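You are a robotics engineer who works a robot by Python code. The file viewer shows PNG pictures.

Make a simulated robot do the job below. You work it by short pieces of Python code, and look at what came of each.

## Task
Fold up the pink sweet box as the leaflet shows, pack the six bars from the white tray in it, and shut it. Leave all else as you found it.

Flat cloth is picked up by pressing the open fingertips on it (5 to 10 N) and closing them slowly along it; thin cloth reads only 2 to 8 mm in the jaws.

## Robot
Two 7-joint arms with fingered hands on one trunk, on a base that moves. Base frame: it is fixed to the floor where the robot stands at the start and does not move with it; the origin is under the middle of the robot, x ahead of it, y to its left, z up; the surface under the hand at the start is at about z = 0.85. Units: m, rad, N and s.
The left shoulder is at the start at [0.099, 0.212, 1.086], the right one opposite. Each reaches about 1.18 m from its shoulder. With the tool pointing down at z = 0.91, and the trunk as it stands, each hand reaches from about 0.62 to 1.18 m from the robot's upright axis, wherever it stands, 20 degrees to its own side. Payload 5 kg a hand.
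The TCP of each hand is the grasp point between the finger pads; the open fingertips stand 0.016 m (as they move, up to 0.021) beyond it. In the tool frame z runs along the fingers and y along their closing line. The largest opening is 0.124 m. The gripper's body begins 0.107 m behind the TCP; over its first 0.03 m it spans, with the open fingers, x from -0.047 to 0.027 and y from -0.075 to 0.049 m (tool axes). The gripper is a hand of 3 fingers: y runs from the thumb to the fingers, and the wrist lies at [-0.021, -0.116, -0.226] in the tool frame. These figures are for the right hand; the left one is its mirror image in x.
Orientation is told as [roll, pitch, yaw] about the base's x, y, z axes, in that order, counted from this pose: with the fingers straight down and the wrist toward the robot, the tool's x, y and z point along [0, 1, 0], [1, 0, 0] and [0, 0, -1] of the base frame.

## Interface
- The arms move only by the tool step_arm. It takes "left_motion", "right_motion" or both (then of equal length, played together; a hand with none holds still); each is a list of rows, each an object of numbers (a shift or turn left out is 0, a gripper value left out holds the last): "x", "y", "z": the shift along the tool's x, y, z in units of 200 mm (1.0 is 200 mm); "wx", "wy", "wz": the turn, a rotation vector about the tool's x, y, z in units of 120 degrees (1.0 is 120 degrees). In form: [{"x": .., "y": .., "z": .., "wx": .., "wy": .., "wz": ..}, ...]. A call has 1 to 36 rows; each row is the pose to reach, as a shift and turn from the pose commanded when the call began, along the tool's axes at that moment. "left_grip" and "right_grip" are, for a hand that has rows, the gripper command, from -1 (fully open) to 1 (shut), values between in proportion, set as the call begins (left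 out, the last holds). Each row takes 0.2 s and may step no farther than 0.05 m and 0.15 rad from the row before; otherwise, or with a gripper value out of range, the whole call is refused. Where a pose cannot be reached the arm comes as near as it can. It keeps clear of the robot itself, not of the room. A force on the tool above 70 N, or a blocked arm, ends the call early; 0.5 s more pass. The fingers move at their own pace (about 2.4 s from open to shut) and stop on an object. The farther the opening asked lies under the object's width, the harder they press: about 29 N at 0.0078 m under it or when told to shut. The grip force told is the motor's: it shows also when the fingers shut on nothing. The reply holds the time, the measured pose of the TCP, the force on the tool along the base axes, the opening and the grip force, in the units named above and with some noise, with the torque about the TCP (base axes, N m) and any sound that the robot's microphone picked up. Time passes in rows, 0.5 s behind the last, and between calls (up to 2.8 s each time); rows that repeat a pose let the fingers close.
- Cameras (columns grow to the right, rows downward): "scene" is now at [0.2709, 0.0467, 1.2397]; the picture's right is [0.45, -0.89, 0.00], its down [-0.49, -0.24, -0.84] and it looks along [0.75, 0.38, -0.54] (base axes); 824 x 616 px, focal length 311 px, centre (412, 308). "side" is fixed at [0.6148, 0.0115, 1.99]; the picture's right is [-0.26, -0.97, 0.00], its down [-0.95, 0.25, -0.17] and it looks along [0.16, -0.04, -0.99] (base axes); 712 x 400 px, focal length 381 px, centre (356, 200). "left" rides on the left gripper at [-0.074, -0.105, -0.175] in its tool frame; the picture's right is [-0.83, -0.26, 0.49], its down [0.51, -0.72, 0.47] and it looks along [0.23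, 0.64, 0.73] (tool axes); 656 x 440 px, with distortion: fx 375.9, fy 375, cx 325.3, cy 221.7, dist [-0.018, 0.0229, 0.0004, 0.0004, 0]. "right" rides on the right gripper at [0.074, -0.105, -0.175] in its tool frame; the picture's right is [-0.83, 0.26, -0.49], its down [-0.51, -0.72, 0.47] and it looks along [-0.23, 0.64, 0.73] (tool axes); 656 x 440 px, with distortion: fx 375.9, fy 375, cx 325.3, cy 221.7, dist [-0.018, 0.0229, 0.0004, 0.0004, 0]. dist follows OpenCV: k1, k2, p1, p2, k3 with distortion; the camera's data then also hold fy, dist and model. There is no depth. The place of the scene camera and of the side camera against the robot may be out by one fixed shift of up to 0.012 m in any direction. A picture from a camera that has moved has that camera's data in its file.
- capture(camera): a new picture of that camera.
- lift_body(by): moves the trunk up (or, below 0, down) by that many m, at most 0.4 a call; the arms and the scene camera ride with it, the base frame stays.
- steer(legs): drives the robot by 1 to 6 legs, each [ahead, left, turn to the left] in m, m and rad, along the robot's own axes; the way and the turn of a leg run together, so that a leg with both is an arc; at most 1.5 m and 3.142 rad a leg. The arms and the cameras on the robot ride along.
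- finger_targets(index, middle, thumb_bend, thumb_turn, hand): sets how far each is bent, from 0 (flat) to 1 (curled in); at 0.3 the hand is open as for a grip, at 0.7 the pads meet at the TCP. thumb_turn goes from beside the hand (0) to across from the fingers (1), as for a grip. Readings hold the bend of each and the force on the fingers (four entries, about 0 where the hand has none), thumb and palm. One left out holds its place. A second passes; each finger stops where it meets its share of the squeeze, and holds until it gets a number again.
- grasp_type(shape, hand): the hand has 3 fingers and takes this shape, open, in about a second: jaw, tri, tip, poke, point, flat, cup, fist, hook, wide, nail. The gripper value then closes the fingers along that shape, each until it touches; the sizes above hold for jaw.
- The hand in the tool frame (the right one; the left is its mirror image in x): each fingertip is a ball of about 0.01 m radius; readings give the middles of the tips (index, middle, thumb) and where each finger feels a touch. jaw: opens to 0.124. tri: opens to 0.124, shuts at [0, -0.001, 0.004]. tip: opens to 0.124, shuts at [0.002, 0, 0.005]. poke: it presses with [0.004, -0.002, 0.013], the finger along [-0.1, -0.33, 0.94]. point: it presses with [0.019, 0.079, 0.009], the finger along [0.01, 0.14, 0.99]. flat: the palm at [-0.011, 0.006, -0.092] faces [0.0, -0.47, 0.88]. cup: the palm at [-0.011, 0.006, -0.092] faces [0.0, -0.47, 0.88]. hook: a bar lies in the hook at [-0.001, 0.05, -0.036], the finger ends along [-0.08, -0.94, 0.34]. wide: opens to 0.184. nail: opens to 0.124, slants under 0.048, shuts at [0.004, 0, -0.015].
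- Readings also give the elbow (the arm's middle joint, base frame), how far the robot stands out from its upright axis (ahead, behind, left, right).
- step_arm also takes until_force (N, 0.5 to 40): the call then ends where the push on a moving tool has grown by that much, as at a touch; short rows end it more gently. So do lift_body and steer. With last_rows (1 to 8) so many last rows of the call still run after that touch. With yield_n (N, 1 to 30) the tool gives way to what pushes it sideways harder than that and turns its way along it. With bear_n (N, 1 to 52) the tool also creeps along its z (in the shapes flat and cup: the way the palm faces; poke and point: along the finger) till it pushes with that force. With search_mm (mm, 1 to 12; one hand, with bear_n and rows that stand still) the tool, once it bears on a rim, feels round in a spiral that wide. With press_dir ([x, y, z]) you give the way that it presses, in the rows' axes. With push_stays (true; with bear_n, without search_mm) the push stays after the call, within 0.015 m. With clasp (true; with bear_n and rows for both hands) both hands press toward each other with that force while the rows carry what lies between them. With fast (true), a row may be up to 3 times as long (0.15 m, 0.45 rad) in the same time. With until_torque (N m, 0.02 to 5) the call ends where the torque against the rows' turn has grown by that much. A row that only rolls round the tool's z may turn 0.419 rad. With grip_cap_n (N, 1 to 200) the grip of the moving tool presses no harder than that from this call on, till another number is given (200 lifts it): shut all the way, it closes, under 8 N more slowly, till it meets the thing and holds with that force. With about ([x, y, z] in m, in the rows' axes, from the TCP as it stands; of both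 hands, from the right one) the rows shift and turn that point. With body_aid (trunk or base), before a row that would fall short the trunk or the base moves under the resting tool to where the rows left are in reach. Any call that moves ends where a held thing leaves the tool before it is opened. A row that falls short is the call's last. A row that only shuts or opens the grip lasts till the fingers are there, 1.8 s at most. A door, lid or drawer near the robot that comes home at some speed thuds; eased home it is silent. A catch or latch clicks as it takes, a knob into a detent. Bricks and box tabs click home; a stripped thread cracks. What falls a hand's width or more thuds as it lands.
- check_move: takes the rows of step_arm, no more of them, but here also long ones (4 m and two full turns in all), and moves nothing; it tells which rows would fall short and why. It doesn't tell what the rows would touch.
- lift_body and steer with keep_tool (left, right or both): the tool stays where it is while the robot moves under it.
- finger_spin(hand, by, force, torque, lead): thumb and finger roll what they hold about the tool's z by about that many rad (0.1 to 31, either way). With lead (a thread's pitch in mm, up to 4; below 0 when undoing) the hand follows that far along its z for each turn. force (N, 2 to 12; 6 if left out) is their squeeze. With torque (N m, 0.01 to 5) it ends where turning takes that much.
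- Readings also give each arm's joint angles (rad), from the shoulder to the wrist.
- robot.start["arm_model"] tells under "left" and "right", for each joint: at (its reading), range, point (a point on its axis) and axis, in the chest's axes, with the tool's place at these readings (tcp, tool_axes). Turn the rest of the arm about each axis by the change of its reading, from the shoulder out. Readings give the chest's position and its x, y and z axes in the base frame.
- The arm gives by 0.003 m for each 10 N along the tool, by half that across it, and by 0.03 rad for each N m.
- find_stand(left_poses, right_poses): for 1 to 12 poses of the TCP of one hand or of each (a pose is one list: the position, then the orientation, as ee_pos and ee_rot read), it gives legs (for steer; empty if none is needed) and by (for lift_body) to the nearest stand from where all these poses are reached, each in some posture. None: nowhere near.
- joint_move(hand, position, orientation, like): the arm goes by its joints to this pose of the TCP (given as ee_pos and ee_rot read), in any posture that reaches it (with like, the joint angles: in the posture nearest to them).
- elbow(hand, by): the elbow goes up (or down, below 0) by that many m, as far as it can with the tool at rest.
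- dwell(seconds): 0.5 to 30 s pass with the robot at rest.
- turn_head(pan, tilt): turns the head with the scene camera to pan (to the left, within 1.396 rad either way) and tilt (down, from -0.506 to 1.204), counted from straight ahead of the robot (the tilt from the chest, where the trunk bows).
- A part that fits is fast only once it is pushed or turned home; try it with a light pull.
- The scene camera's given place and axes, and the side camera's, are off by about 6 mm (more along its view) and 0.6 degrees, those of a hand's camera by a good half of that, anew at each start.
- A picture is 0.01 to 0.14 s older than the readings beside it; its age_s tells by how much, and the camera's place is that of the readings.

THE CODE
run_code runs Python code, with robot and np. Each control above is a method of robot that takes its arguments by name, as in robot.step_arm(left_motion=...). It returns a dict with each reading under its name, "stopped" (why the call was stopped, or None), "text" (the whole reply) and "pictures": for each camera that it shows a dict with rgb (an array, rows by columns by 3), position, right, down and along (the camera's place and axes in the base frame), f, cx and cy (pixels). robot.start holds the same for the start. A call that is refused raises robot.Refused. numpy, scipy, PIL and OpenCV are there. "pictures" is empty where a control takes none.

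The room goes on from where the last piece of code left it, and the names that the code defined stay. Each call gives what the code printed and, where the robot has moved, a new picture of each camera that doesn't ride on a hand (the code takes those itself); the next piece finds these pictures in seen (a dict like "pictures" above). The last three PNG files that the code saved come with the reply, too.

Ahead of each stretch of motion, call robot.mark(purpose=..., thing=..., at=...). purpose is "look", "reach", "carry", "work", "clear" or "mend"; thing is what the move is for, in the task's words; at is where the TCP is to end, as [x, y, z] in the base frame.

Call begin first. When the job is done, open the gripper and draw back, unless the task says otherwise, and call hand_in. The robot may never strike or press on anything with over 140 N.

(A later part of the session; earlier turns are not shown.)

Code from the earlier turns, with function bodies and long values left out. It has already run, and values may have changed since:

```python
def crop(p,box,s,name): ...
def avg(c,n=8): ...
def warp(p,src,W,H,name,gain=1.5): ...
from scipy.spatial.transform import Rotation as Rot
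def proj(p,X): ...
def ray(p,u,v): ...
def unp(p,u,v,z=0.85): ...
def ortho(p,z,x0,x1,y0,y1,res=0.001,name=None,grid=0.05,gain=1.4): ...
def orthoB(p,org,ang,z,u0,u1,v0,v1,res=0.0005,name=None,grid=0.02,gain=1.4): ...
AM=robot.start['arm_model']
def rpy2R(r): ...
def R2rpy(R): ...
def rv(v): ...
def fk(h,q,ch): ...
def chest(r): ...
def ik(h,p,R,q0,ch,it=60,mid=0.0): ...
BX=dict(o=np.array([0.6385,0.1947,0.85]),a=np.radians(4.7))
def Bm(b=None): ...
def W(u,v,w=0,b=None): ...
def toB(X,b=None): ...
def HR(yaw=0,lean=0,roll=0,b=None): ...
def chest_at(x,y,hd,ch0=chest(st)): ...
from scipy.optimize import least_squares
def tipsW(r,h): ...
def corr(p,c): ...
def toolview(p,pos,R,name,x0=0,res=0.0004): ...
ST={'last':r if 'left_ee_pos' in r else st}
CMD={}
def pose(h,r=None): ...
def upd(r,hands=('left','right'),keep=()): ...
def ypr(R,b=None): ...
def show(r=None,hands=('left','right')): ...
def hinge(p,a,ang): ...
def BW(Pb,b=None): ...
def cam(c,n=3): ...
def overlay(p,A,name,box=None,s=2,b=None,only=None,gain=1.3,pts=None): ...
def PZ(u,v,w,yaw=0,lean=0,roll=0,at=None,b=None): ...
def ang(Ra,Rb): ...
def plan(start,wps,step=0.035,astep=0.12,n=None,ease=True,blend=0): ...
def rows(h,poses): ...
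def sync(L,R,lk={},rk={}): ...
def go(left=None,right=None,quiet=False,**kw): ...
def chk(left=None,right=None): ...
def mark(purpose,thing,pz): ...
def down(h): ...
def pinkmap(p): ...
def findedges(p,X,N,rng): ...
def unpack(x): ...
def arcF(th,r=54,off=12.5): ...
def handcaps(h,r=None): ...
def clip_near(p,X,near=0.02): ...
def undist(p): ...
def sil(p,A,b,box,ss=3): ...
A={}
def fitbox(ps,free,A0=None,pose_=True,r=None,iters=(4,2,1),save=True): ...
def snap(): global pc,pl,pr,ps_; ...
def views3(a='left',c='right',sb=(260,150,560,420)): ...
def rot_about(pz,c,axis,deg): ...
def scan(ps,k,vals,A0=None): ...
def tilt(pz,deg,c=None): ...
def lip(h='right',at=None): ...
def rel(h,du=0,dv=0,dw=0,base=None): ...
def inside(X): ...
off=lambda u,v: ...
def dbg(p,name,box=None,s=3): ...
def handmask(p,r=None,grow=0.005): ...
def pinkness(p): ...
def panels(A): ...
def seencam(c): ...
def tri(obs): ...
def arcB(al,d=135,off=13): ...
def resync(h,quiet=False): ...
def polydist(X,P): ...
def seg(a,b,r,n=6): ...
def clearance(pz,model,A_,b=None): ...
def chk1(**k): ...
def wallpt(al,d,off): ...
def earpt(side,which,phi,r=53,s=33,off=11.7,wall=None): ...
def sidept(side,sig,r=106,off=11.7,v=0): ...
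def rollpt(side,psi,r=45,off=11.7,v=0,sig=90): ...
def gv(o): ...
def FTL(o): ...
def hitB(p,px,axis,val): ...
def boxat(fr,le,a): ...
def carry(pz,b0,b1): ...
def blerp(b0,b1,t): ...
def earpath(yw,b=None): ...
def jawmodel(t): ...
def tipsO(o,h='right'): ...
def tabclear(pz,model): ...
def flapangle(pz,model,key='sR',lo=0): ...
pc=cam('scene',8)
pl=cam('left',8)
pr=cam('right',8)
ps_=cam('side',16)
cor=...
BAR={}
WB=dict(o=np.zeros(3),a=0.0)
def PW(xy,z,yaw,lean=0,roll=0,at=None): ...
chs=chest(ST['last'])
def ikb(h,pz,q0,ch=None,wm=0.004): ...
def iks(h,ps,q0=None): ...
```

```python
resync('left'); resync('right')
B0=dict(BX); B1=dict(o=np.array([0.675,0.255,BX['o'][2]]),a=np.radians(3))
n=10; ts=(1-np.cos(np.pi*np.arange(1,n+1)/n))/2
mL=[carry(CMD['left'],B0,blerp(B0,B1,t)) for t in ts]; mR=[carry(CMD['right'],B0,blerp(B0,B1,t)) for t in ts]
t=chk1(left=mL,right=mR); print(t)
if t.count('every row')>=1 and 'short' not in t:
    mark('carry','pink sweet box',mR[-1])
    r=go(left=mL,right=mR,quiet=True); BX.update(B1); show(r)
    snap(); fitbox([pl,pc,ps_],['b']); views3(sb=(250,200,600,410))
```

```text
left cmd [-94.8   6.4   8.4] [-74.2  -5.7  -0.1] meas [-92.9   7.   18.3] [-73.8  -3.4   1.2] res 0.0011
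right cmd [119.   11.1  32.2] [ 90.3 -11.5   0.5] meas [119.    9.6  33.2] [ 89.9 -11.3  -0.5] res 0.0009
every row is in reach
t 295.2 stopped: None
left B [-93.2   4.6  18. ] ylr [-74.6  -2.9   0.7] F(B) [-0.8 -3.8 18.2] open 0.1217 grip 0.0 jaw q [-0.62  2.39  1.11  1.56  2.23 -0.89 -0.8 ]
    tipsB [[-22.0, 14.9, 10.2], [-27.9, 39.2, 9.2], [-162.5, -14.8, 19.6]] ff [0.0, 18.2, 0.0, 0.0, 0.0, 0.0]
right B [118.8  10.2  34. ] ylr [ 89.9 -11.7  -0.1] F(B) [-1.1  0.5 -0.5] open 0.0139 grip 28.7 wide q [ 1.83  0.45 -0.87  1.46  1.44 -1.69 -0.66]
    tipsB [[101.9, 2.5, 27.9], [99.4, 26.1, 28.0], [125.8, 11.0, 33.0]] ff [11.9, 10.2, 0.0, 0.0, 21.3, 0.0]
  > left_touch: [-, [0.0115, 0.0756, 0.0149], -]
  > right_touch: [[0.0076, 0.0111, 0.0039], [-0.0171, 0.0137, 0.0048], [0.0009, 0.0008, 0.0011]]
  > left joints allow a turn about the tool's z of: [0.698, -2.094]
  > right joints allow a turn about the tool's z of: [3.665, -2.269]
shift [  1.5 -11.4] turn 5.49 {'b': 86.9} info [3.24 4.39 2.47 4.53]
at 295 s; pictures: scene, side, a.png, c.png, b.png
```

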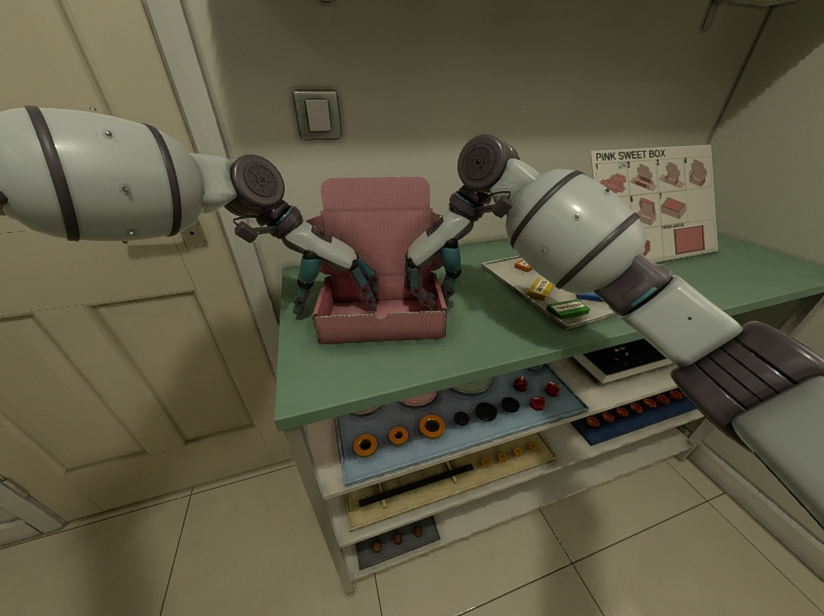

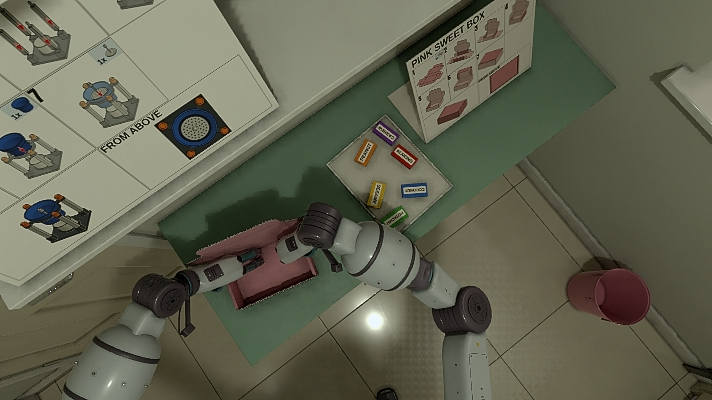

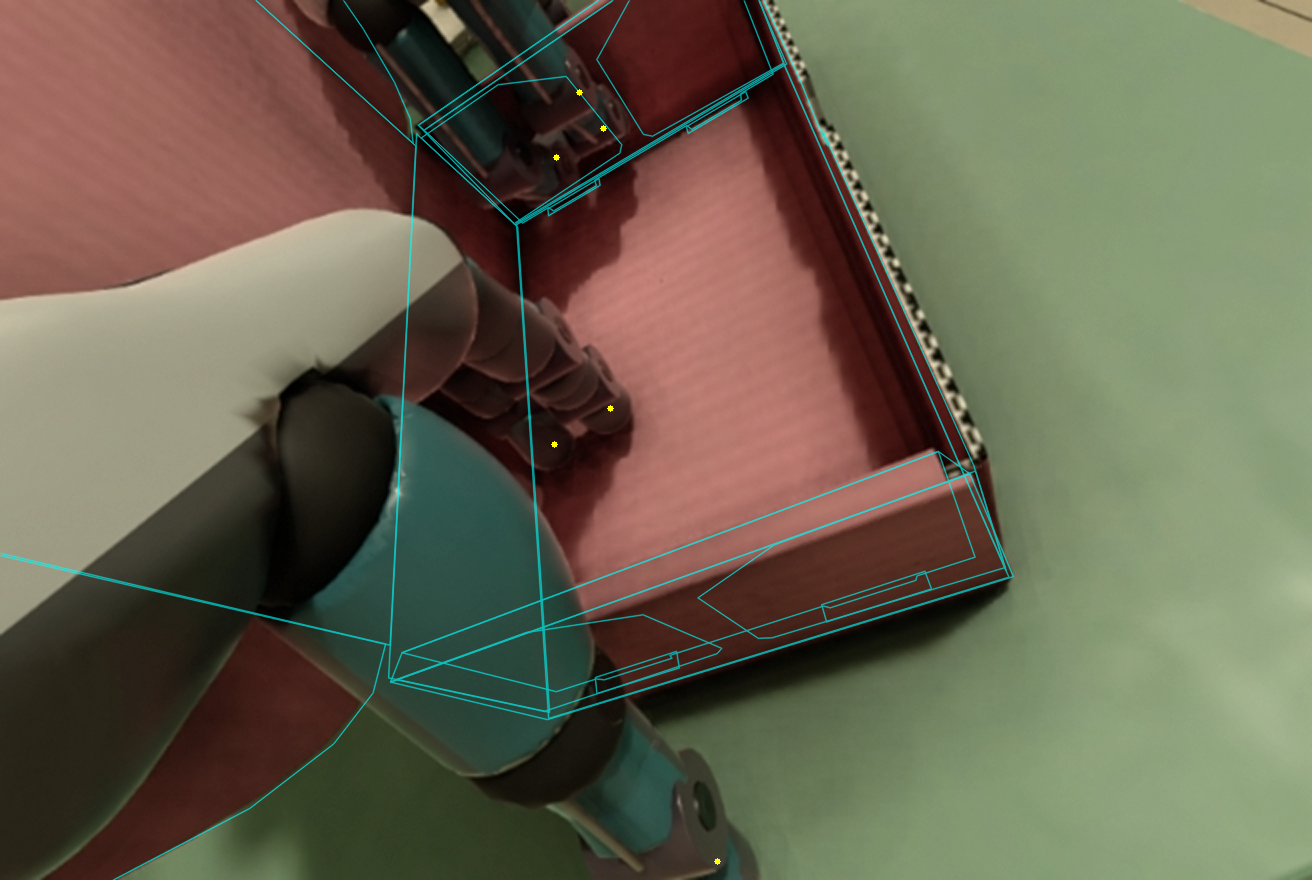

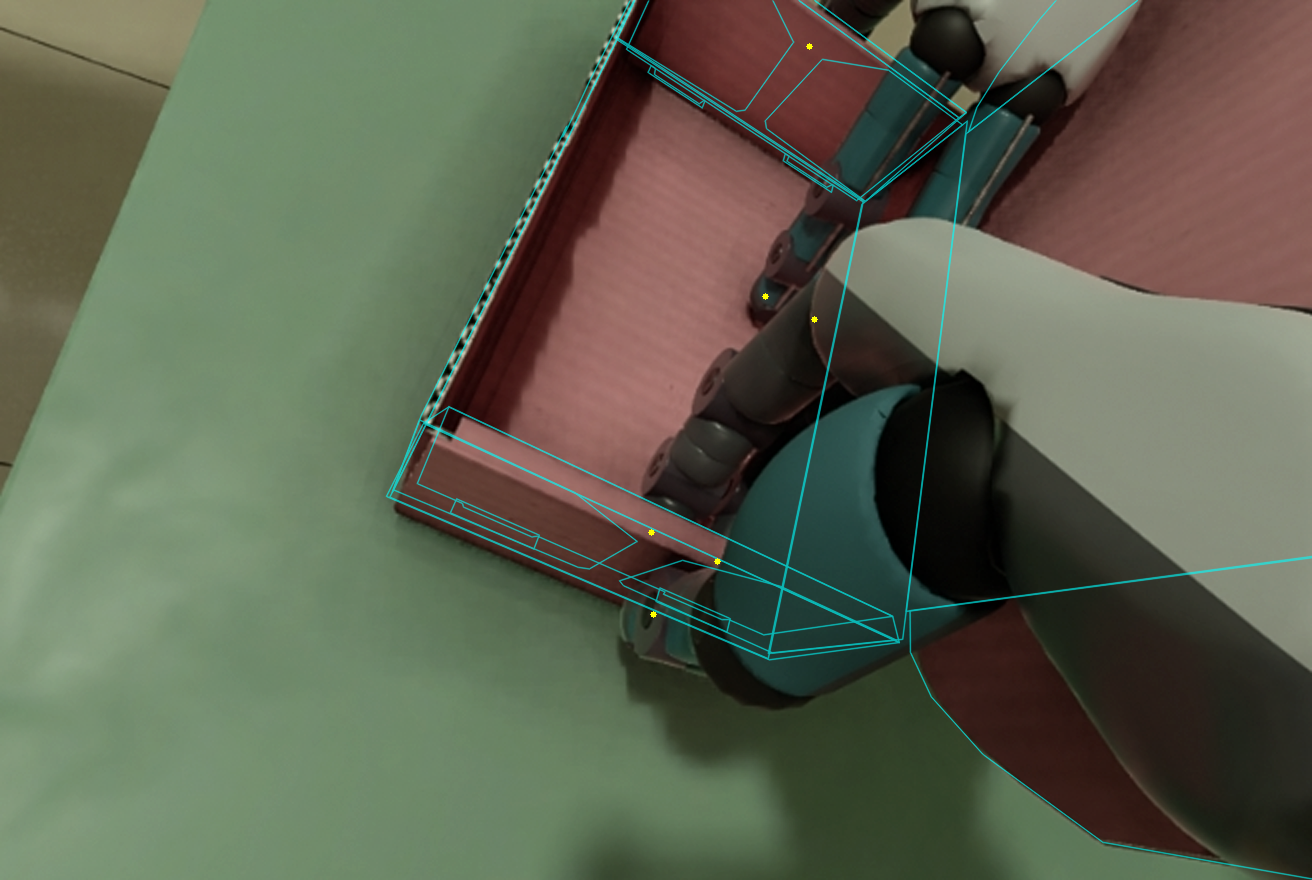

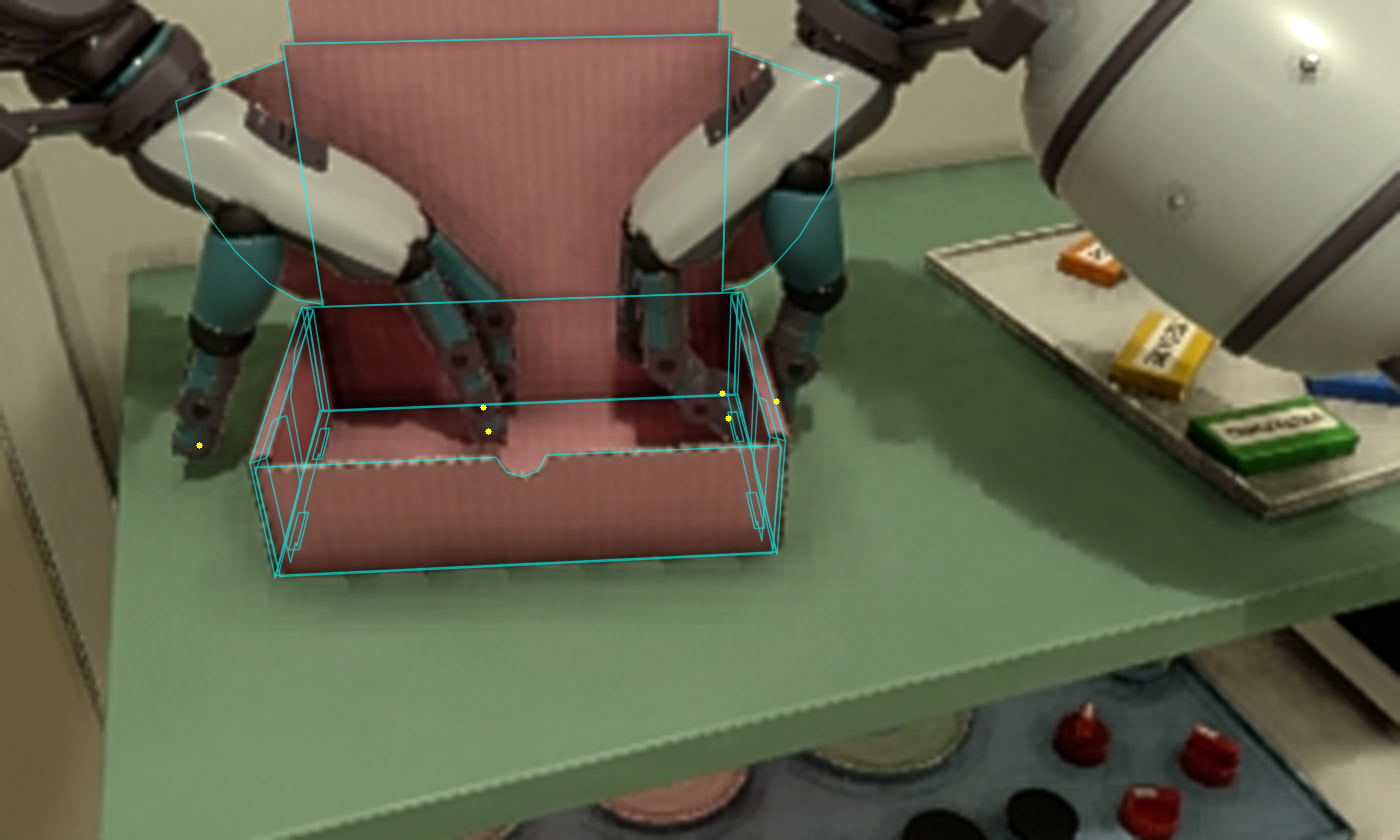

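```python
print(BX,np.degrees(BX['a'])); show()
def fullmodel(o,h='right'):
    m=1 if h=='right' else -1; M=jawmodel(tipsO(o,h)); v=lambda x,y,z:np.array([m*x,y,z])/1000
    M['palm']=seg(v(10,35,-100),v(2,-60,-150),21,6)+seg(v(-16,35,-100),v(-22,-60,-150),21,6)
    M['wrist']=seg(v(-21,-80,-165),v(-21,-116,-226),40,3)+[(v(-21,-116,-226),62)]
    M['cam']=seg(v(-21,-90,-180),v(74,-105,-175),8,4)+[(v(78,-110,-185),24)]
    return M
def flappt(side,phi,rho,d=122,dv=0,off=12.4):
    m=1 if side=='R' else -1; f=np.radians(phi); vb=69.1+d*np.cos(np.radians(A['b']))+dv
    return np.array([m*(104.9+rho*np.cos(f)+off*np.sin(f)),vb-rho*np.sin(f)+off*np.cos(f),d])
OP=42; TH_=tipsO(OP)[2]; M42=fullmodel(OP)
sw=[(0,47,8,25),(20,47,-10,24),(45,44,-9,22),(70,42,-5,20),(95,40,0,17),(120,40,3,14),(142,40,4,12)]
SW=[PZ(*flappt('R',ph,rho,dv=dv),yw,0,60,at=TH_) for ph,rho,dv,yw in sw]
for (ph,rho,dv,yw),pz in zip(sw,SW):
    print(ph,toB(pz[0]).round(0),clearance(pz,M42,dict(A,dR=ph,lid=np.degrees(np.arcsin(-dv/59))*(ph>0))))
end=PZ(69,69,122,11,0,60,at=[0,0,0.0045]); print('end',clearance(end,fullmodel(18),dict(A,dR=158)))
c=toB(pose('right')[0]); y0=ypr(pose('right')[1])
AP=[PZ(115,c[1],45,y0[0],-5),PZ(118,c[1]-3,92,80,0,5),PZ(175,10,118,60,0,25),PZ(205,75,124,40,0,45),PZ(195,125,124,28,0,57),SW[0]]
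m=plan(CMD['right'],AP,step=0.03,blend=2)
for i,pz in enumerate(m): print(i,toB(pz[0]).round(0),ypr(pz[1]).round(0),min(clearance(pz,M42,A).items(),key=lambda x:x[1][0]))
print(chk1(right=m+SW[1:]+[end]))
```

```text
{'o': array([0.664, 0.253, 0.854]), 'a': np.float64(0.148224985950592)} 8.492666113354844
t 295.2 stopped: None
left B [-92.7  24.9  18. ] ylr [-80.1  -2.9   0.7] F(B) [-1.2 -3.7 18.2] open 0.1217 grip 0.0 jaw q [-0.62  2.39  1.11  1.56  2.23 -0.89 -0.8 ]
    tipsB [[-20.9, 28.4, 10.2], [-24.4, 53.1, 9.2], [-163.5, 12.3, 19.6]] ff [0.0, 18.2, 0.0, 0.0, 0.0, 0.0]
right B [118.8  10.2  34. ] ylr [ 84.4 -11.7  -0.1] F(B) [-1.   0.6 -0.5] open 0.0139 grip 28.7 wide q [ 1.83  0.45 -0.87  1.46  1.44 -1.69 -0.66]
    tipsB [[101.2, 4.2, 27.9], [101.0, 28.0, 28.0], [125.9, 10.3, 33.0]] ff [11.9, 10.2, 0.0, 0.0, 21.3, 0.0]
  > left_touch: [-, [0.0115, 0.0756, 0.0149], -]
  > right_touch: [[0.0076, 0.0111, 0.0039], [-0.0171, 0.0137, 0.0048], [0.0009, 0.0008, 0.0011]]
  > left joints allow a turn about the tool's z of: [0.698, -2.094]
  > right joints allow a turn about the tool's z of: [3.665, -2.269]
0 [142. 126. 124.] {'idx': (63.2, 'dR'), 'mid': (69.7, 'dR'), 'th': (7.9, 'dR'), 'palm': (94.2, 'dR'), 'wrist': (120.0, 'dR'), 'cam': (152.8, 'dR')}
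20 [144.  91. 124.] {'idx': (43.0, 'dR'), 'mid': (49.2, 'dR'), 'th': (-0.1, 'dR'), 'palm': (98.9, 'dR'), 'wrist': (125.0, 'dR'), 'cam': (157.9, 'dR')}
45 [136.  75. 124.] {'idx': (24.9, 'lid'), 'mid': (32.1, 'lid'), 'th': (-0.0, 'dR'), 'palm': (98.2, 'dR'), 'wrist': (128.5, 'dR'), 'cam': (161.4, 'dR')}
70 [123.  66. 124.] {'idx': (10.8, 'lid'), 'mid': (16.7, 'lid'), 'th': (-0.1, 'dR'), 'palm': (79.0, 'lid'), 'wrist': (132.7, 'dR'), 'cam': (164.0, 'dR')}
95 [108.  66. 124.] {'idx': (5.8, 'lid'), 'mid': (10.6, 'lid'), 'th': (-0.1, 'dR'), 'palm': (60.9, 'dR'), 'wrist': (134.9, 'dR'), 'cam': (158.7, 'tuck')}
120 [ 91.  69. 124.] {'idx': (6.6, 'lid'), 'mid': (11.9, 'lid'), 'th': (-0.2, 'dR'), 'palm': (46.0, 'dR'), 'wrist': (123.2, 'lid'), 'cam': (149.1, 'tuck')}
142 [ 78.  77. 124.] {'idx': (13.5, 'lid'), 'mid': (18.7, 'lid'), 'th': (-0.3, 'dR'), 'palm': (38.5, 'lid'), 'wrist': (109.3, 'dR'), 'cam': (137.0, 'tuck')}
end {'idx': (-0.3, 'lid'), 'mid': (3.2, 'lid'), 'th': (-0.6, 'dR'), 'palm': (35.5, 'dR'), 'wrist': (104.5, 'dR'), 'cam': (130.7, 'tuck')}
0 [118.  11.  41.] [85. -9.  0.] ('mid', (8.5, 'iR'))
1 [117.  10.  55.] [84. -5.  0.] ('mid', (9.3, 'iR'))
2 [120.   9.  74.] [81. -1.  4.] ('mid', (6.0, 'pR'))
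3 [128.   8.  91.] [77.  0.  8.] ('mid', (9.1, 'iR'))
4 [139.   8. 101.] [73.  1. 12.] ('palm', (3.5, 'dR'))
5 [153.   9. 108.] [68.  1. 17.] ('mid', (-0.4, 'dR'))
6 [165.  12. 113.] [63.  0. 22.] ('mid', (-8.8, 'dR'))
7 [176.  20. 117.] [58.  0. 27.] ('mid', (-10.4, 'dR'))
8 [185.  32. 120.] [53.  1. 32.] ('idx', (-10.2, 'dR'))
9 [192.  47. 121.] [49.  1. 36.] ('idx', (-7.1, 'dR'))
10 [198.  63. 123.] [44.  1. 41.] ('idx', (0.7, 'dR'))
11 [201.  80. 124.] [39.  0. 46.] ('idx', (18.8, 'dR'))
12 [199.  98. 124.] [34.  0. 51.] ('idx', (37.5, 'dR'))
13 [189. 114. 124.] [29.  0. 56.] ('th', (32.7, 'dR'))
14 [174. 122. 124.] [27.  0. 58.] ('th', (21.0, 'dR'))
15 [156. 125. 124.] [26.  0. 59.] ('th', (12.5, 'dR'))
16 [142. 126. 124.] [25. -0. 60.] ('th', (11.1, 'dR'))
every row is in reach
at 295 s; pictures: scene, side
```

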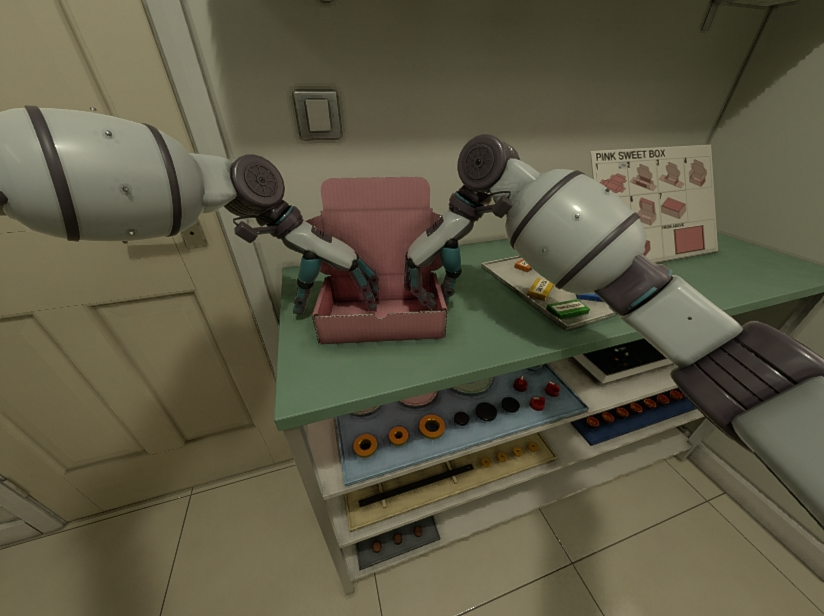

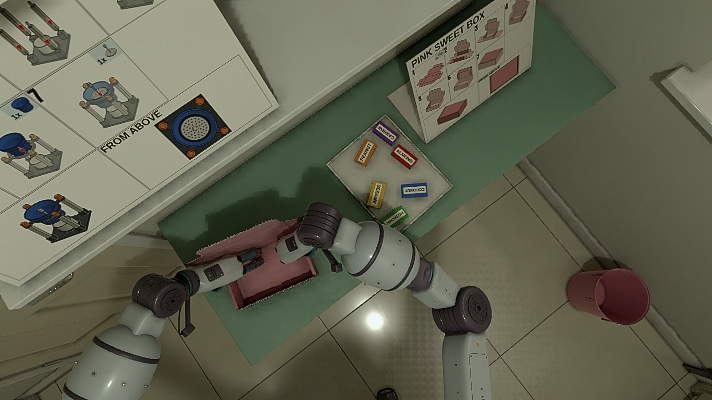

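```python
AP=[PZ(115,c[1]-1,48,y0[0],-4),PZ(120,c[1]-10,92,84,3,0),PZ(190,-4,110,72,4,12),PZ(232,50,122,50,2,35),PZ(215,122,124,30,0,55),PZ(165,128,124,26,0,59),SW[0]]
m=plan(CMD['right'],AP,step=0.032,blend=1)
cl=[min(clearance(pz,M42,A).items(),key=lambda x:x[1][0]) for pz in m]; print([(i,c_[0],c_[1]) for i,c_ in enumerate(cl) if c_[1][0]<15])
m=[CMD['right']]+m
t=chk1(right=m); print(len(m),t)
if 'every row' in t and min(c_[1][0] for c_ in cl)>4:
    mark('reach','right dust flap of the lid',m[-1])
    r=go(right=m,right_grip=1-2*OP/184,grip_cap_n=200,until_force=None) if False else go(right=m,right_grip=1-2*OP/184,grip_cap_n=200)
    snap(); fitbox([pl,pr,pc,ps_],['b','dR','dL']); views3(sb=(250,170,600,380))
```

```text
[(0, 'mid', (8.6, 'iR')), (1, 'mid', (10.1, 'iR')), (2, 'mid', (6.1, 'iR')), (3, 'mid', (12.8, 'pR')), (6, 'mid', (6.2, 'dR')), (7, 'mid', (8.6, 'dR')), (8, 'idx', (12.4, 'dR')), (16, 'th', (13.4, 'dR')), (17, 'th', (11.1, 'dR'))]
19 every row is in reach
t 301.3 stopped: None
right B [141.8 122.9 127.2] ylr [24.6  0.5 59. ] F(B) [ 0.5 -0.5 -0.3] open 0.043 grip 0.1 wide q [ 1.75  0.43 -0.56  1.08  1.74 -1.34  0.24]
    tipsB [[120.9, 147.7, 132.2], [132.2, 152.3, 111.8], [152.4, 93.3, 125.1]] ff [0.0, 0.1, 0.0, 0.0, 0.0, 0.0]
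  > left_touch: [-, [0.0096, 0.0751, 0.0145], -]
  > right joints allow a turn about the tool's z of: [1.92, -1.047]
shift [-0.3  1.4] turn 0.59 {'b': 87.0, 'dR': 4.8, 'dL': -8.0} info [ 3.98  6.79  4.6  11.18  2.03  0.57]
at 301 s; pictures: scene, side, a.png, c.png, b.png
```

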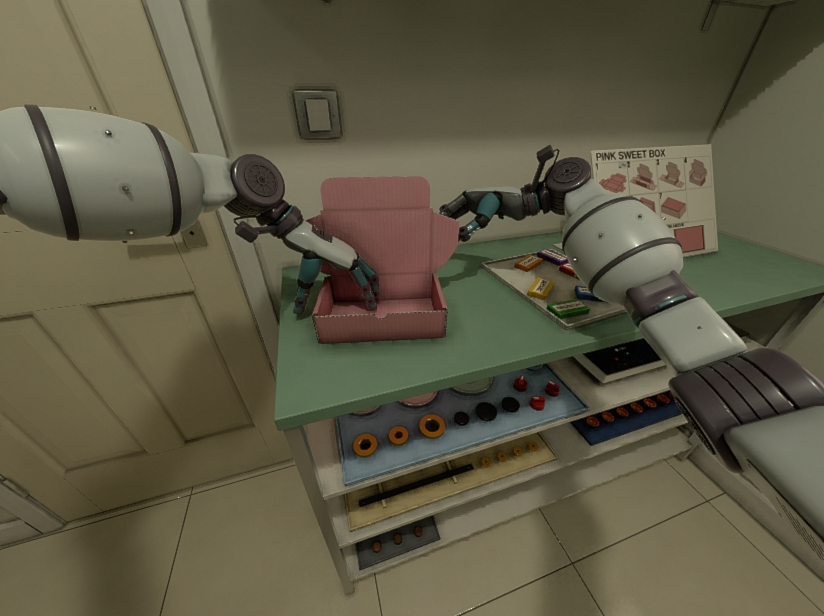

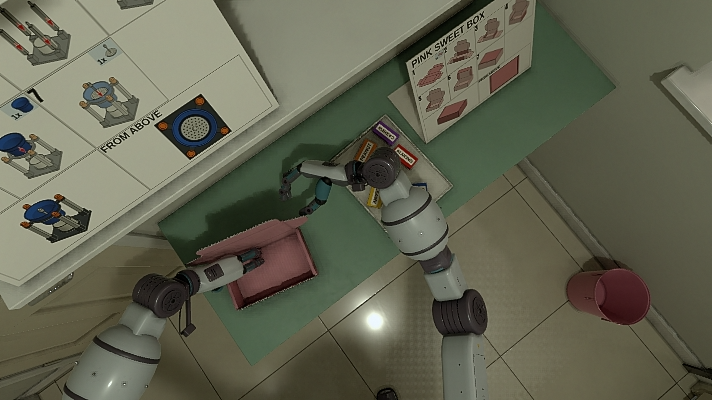

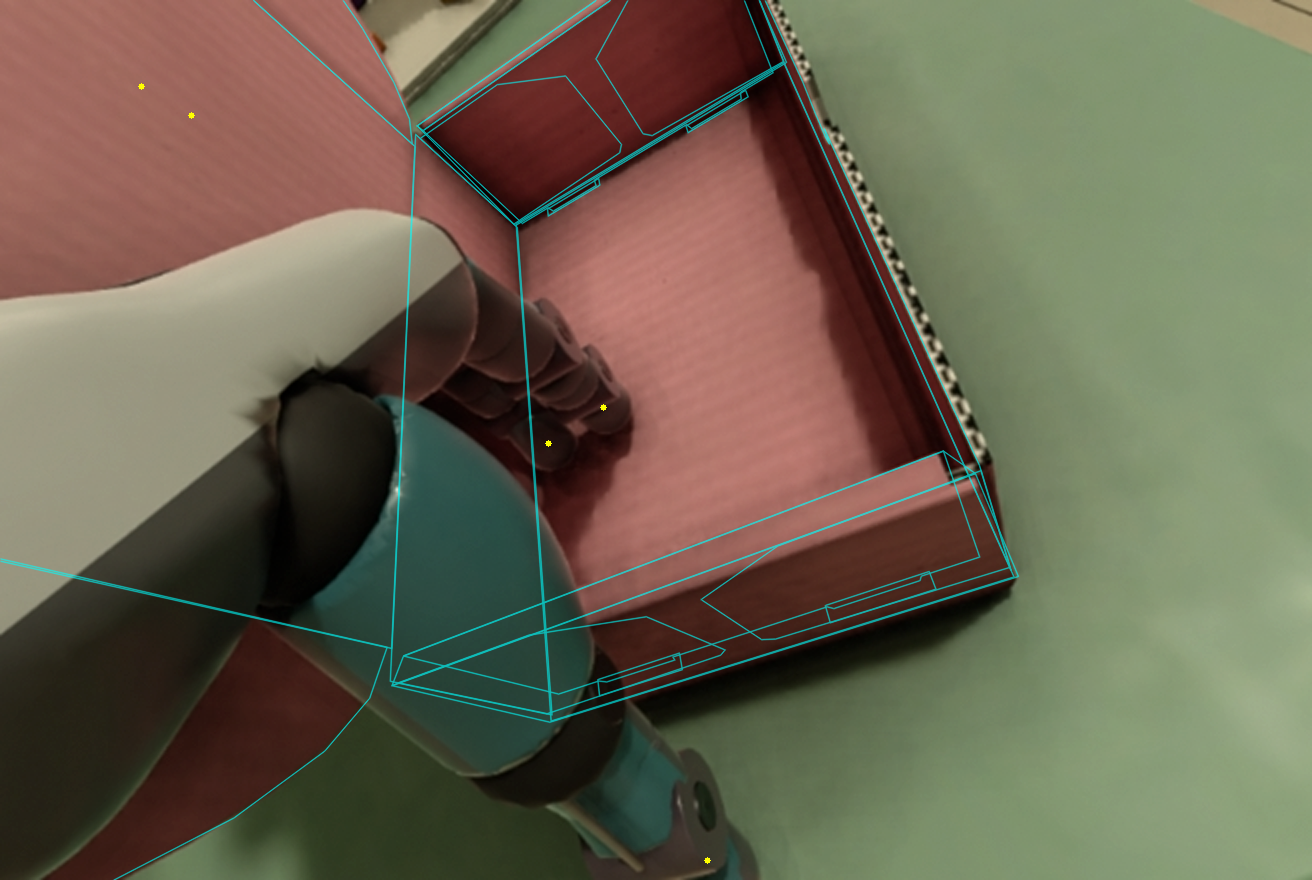

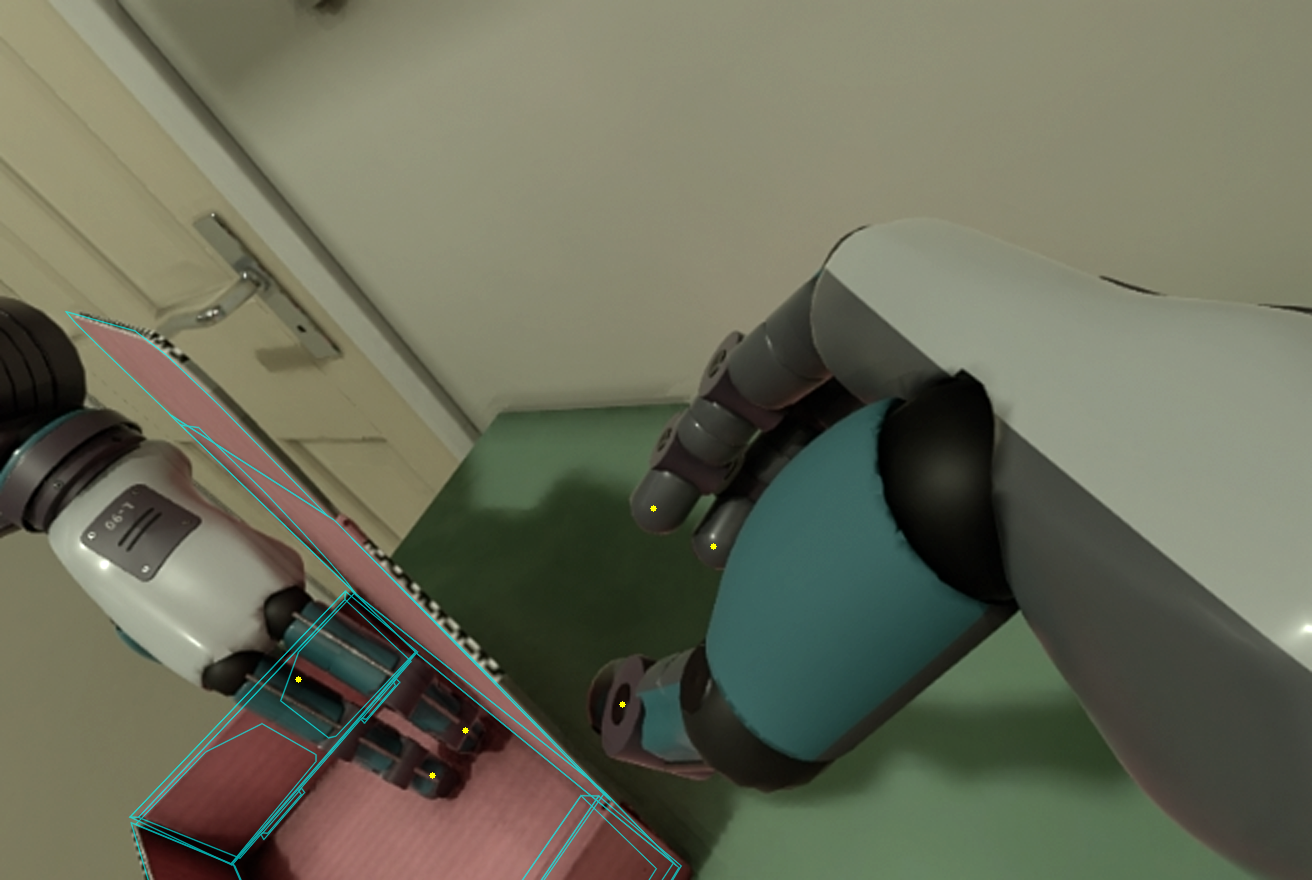

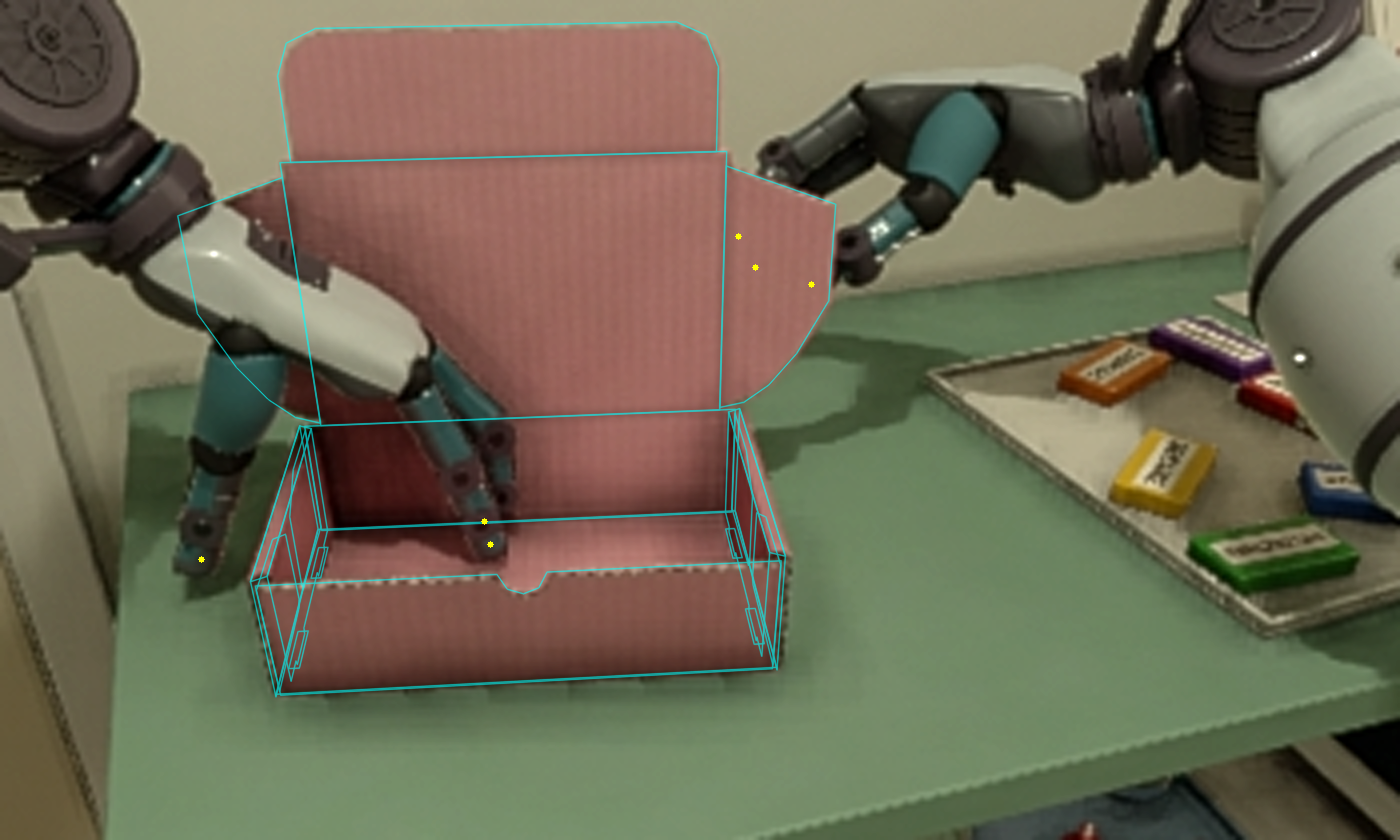

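```python
A['dL']=0
resync('right')
sw=[(0,47,0,25),(20,47,-7,24),(45,44,-7,22),(70,42,-4,20),(95,40,0,17),(120,40,3,14),(142,40,4,12)]
SW=[PZ(*flappt('R',ph,rho,dv=dv),yw,0,60,at=TH_) for ph,rho,dv,yw in sw]
m=plan(CMD['right'],SW,step=0.012,blend=1)
t=chk1(right=m); print(len(m),t)
if 'every row' in t:
    mark('work','right dust flap of the lid',m[-1])
    r=go(right=m)
    A['dR']=142; snap(); views3(sb=(250,170,600,380))
```

```text
right cmd [143.8 121.2 127.4] [24.1  0.9 59.5] meas [143.3 120.  127.2] [24.   0.5 59. ] res 0.0008
12 every row is in reach
t 304.0 stopped: None
right B [ 78.8  77.  124.3] ylr [12.1 -0.2 59.6] F(B) [ 2.2 -1.2  0.3] open 0.0427 grip 0.1 wide q [ 1.61  0.51 -0.6   1.49  1.54 -1.09  0.65]
    tipsB [[63.8, 105.8, 129.0], [75.6, 107.5, 108.5], [82.2, 43.7, 123.5]] ff [0.0, 0.0, 0.0, 0.0, 2.0, 0.0]
  > left_touch: [-, [0.0101, 0.0752, 0.0157], -]
  > right_touch: [-, -, [0.0015, -0.0241, 0.0073]]
  > right joints allow a turn about the tool's z of: [2.443, -1.92]
at 304 s; pictures: scene, side, a.png, c.png, b.png
```

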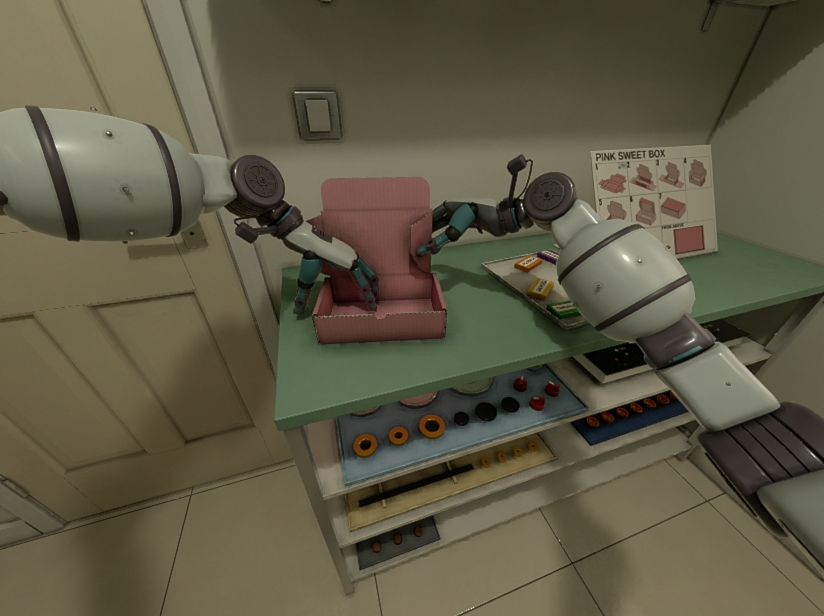

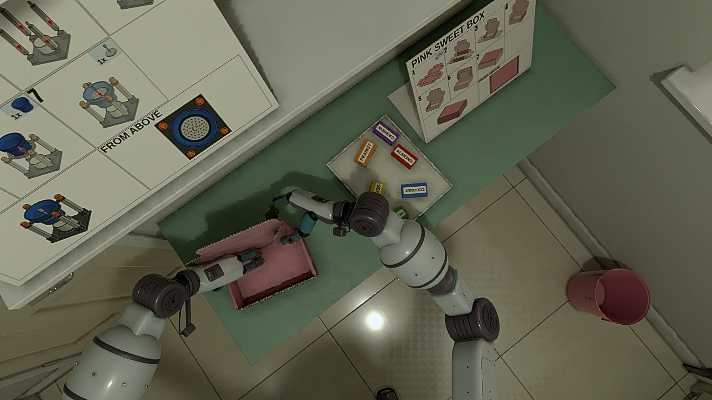

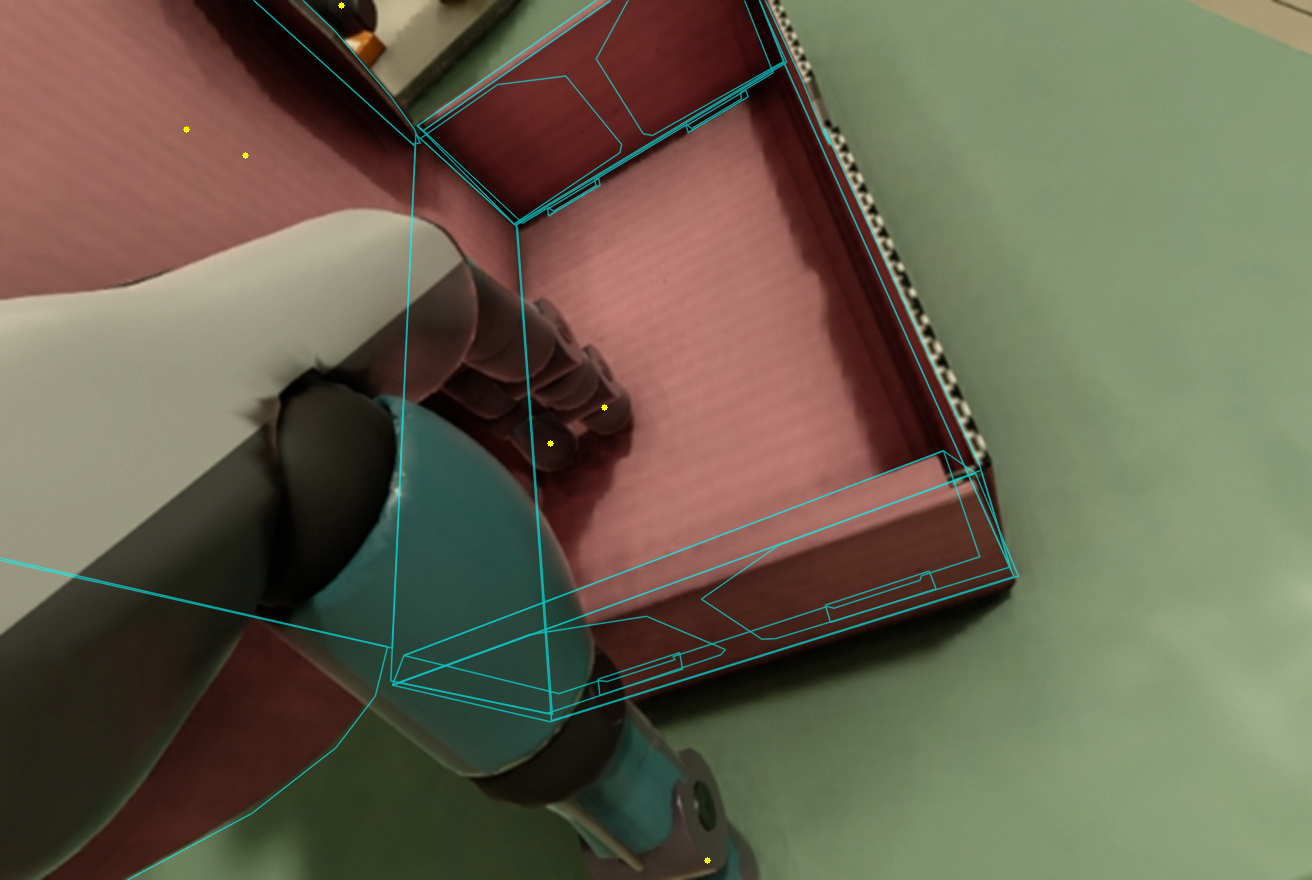

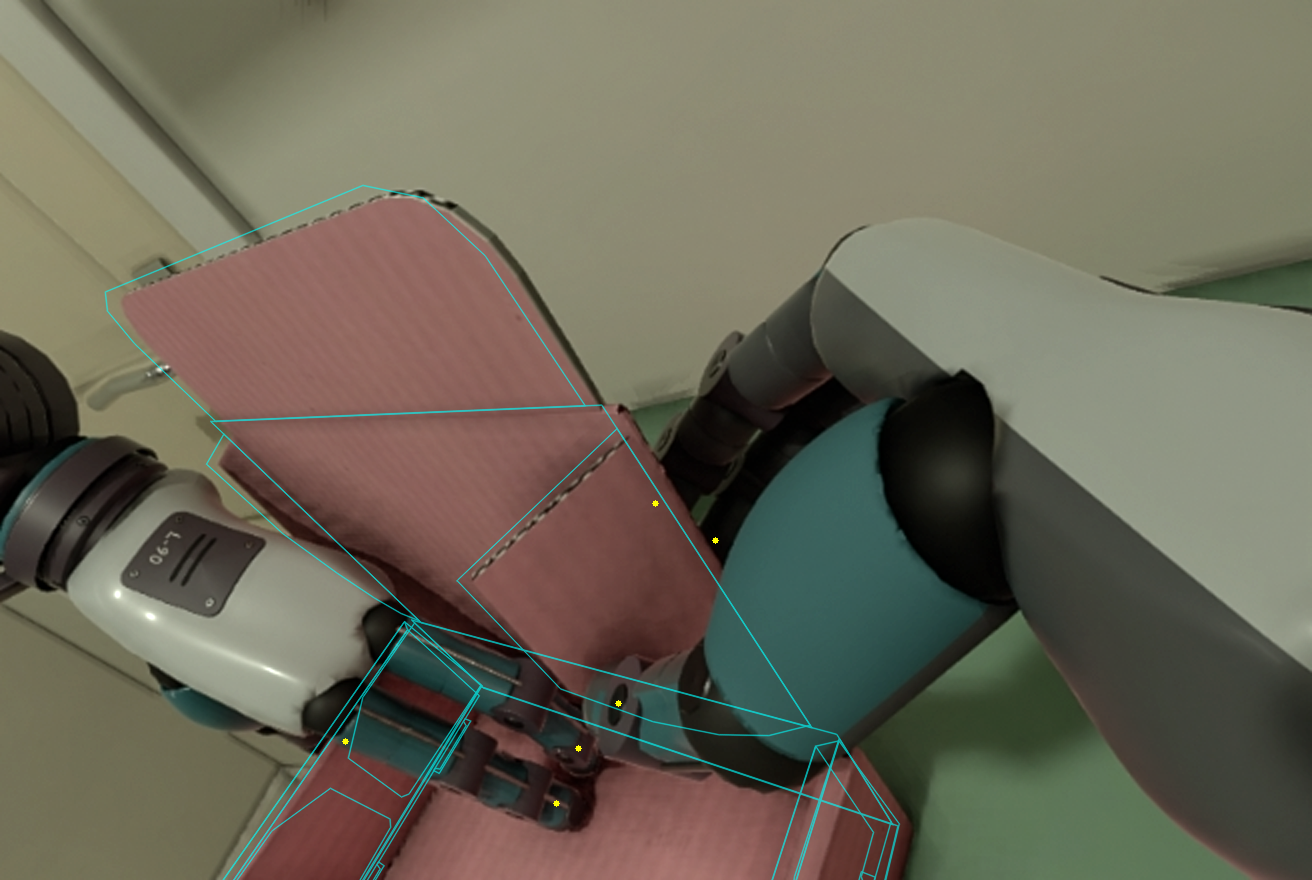

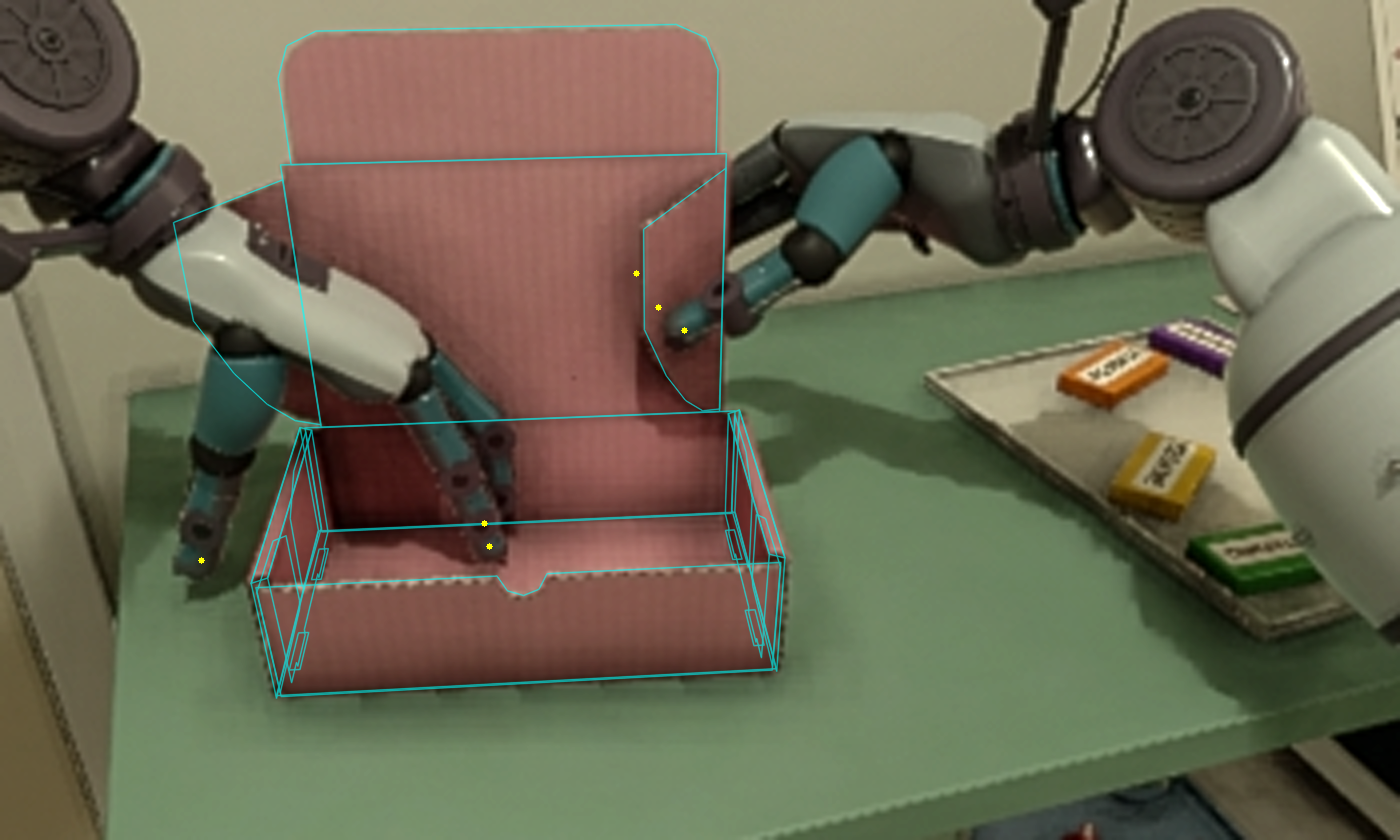

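```python
end=PZ(70,70,122,11,0,60,at=[0,0,0.0045])
m=plan(CMD['right'],[end],n=5)
t=chk1(right=m); print(len(m),t)
if 'every row' in t:
    mark('work','right dust flap of the lid',m[-1])
    r=go(right=m,right_grip=1-2*17/184)
    A['dR']=160; snap(); views3(sb=(250,170,600,380))
```

```text
5 every row is in reach
t 305.7 stopped: None
right B [ 75.8  71.5 124.8] ylr [10.9 -0.2 59.8] F(B) [ 2.6 -0.3  2.7] open 0.0156 grip 16.1 wide q [ 1.6   0.52 -0.6   1.53  1.51 -1.08  0.7 ]
    tipsB [[67.2, 81.8, 130.0], [80.1, 83.0, 109.6], [77.5, 60.7, 125.6]] ff [12.7, 1.5, 0.1, 0.1, 14.6, 0.0]
  > left_touch: [-, [0.0095, 0.0752, 0.0151], -]
  > right_touch: [[0.0086, 0.0058, 0.0037], [-0.015, 0.0036, 0.0029], [-0.0004, -0.0028, 0.0002]]
  > right joints allow a turn about the tool's z of: [2.443, -2.094]
at 306 s; pictures: scene, side, a.png, c.png, b.png
```

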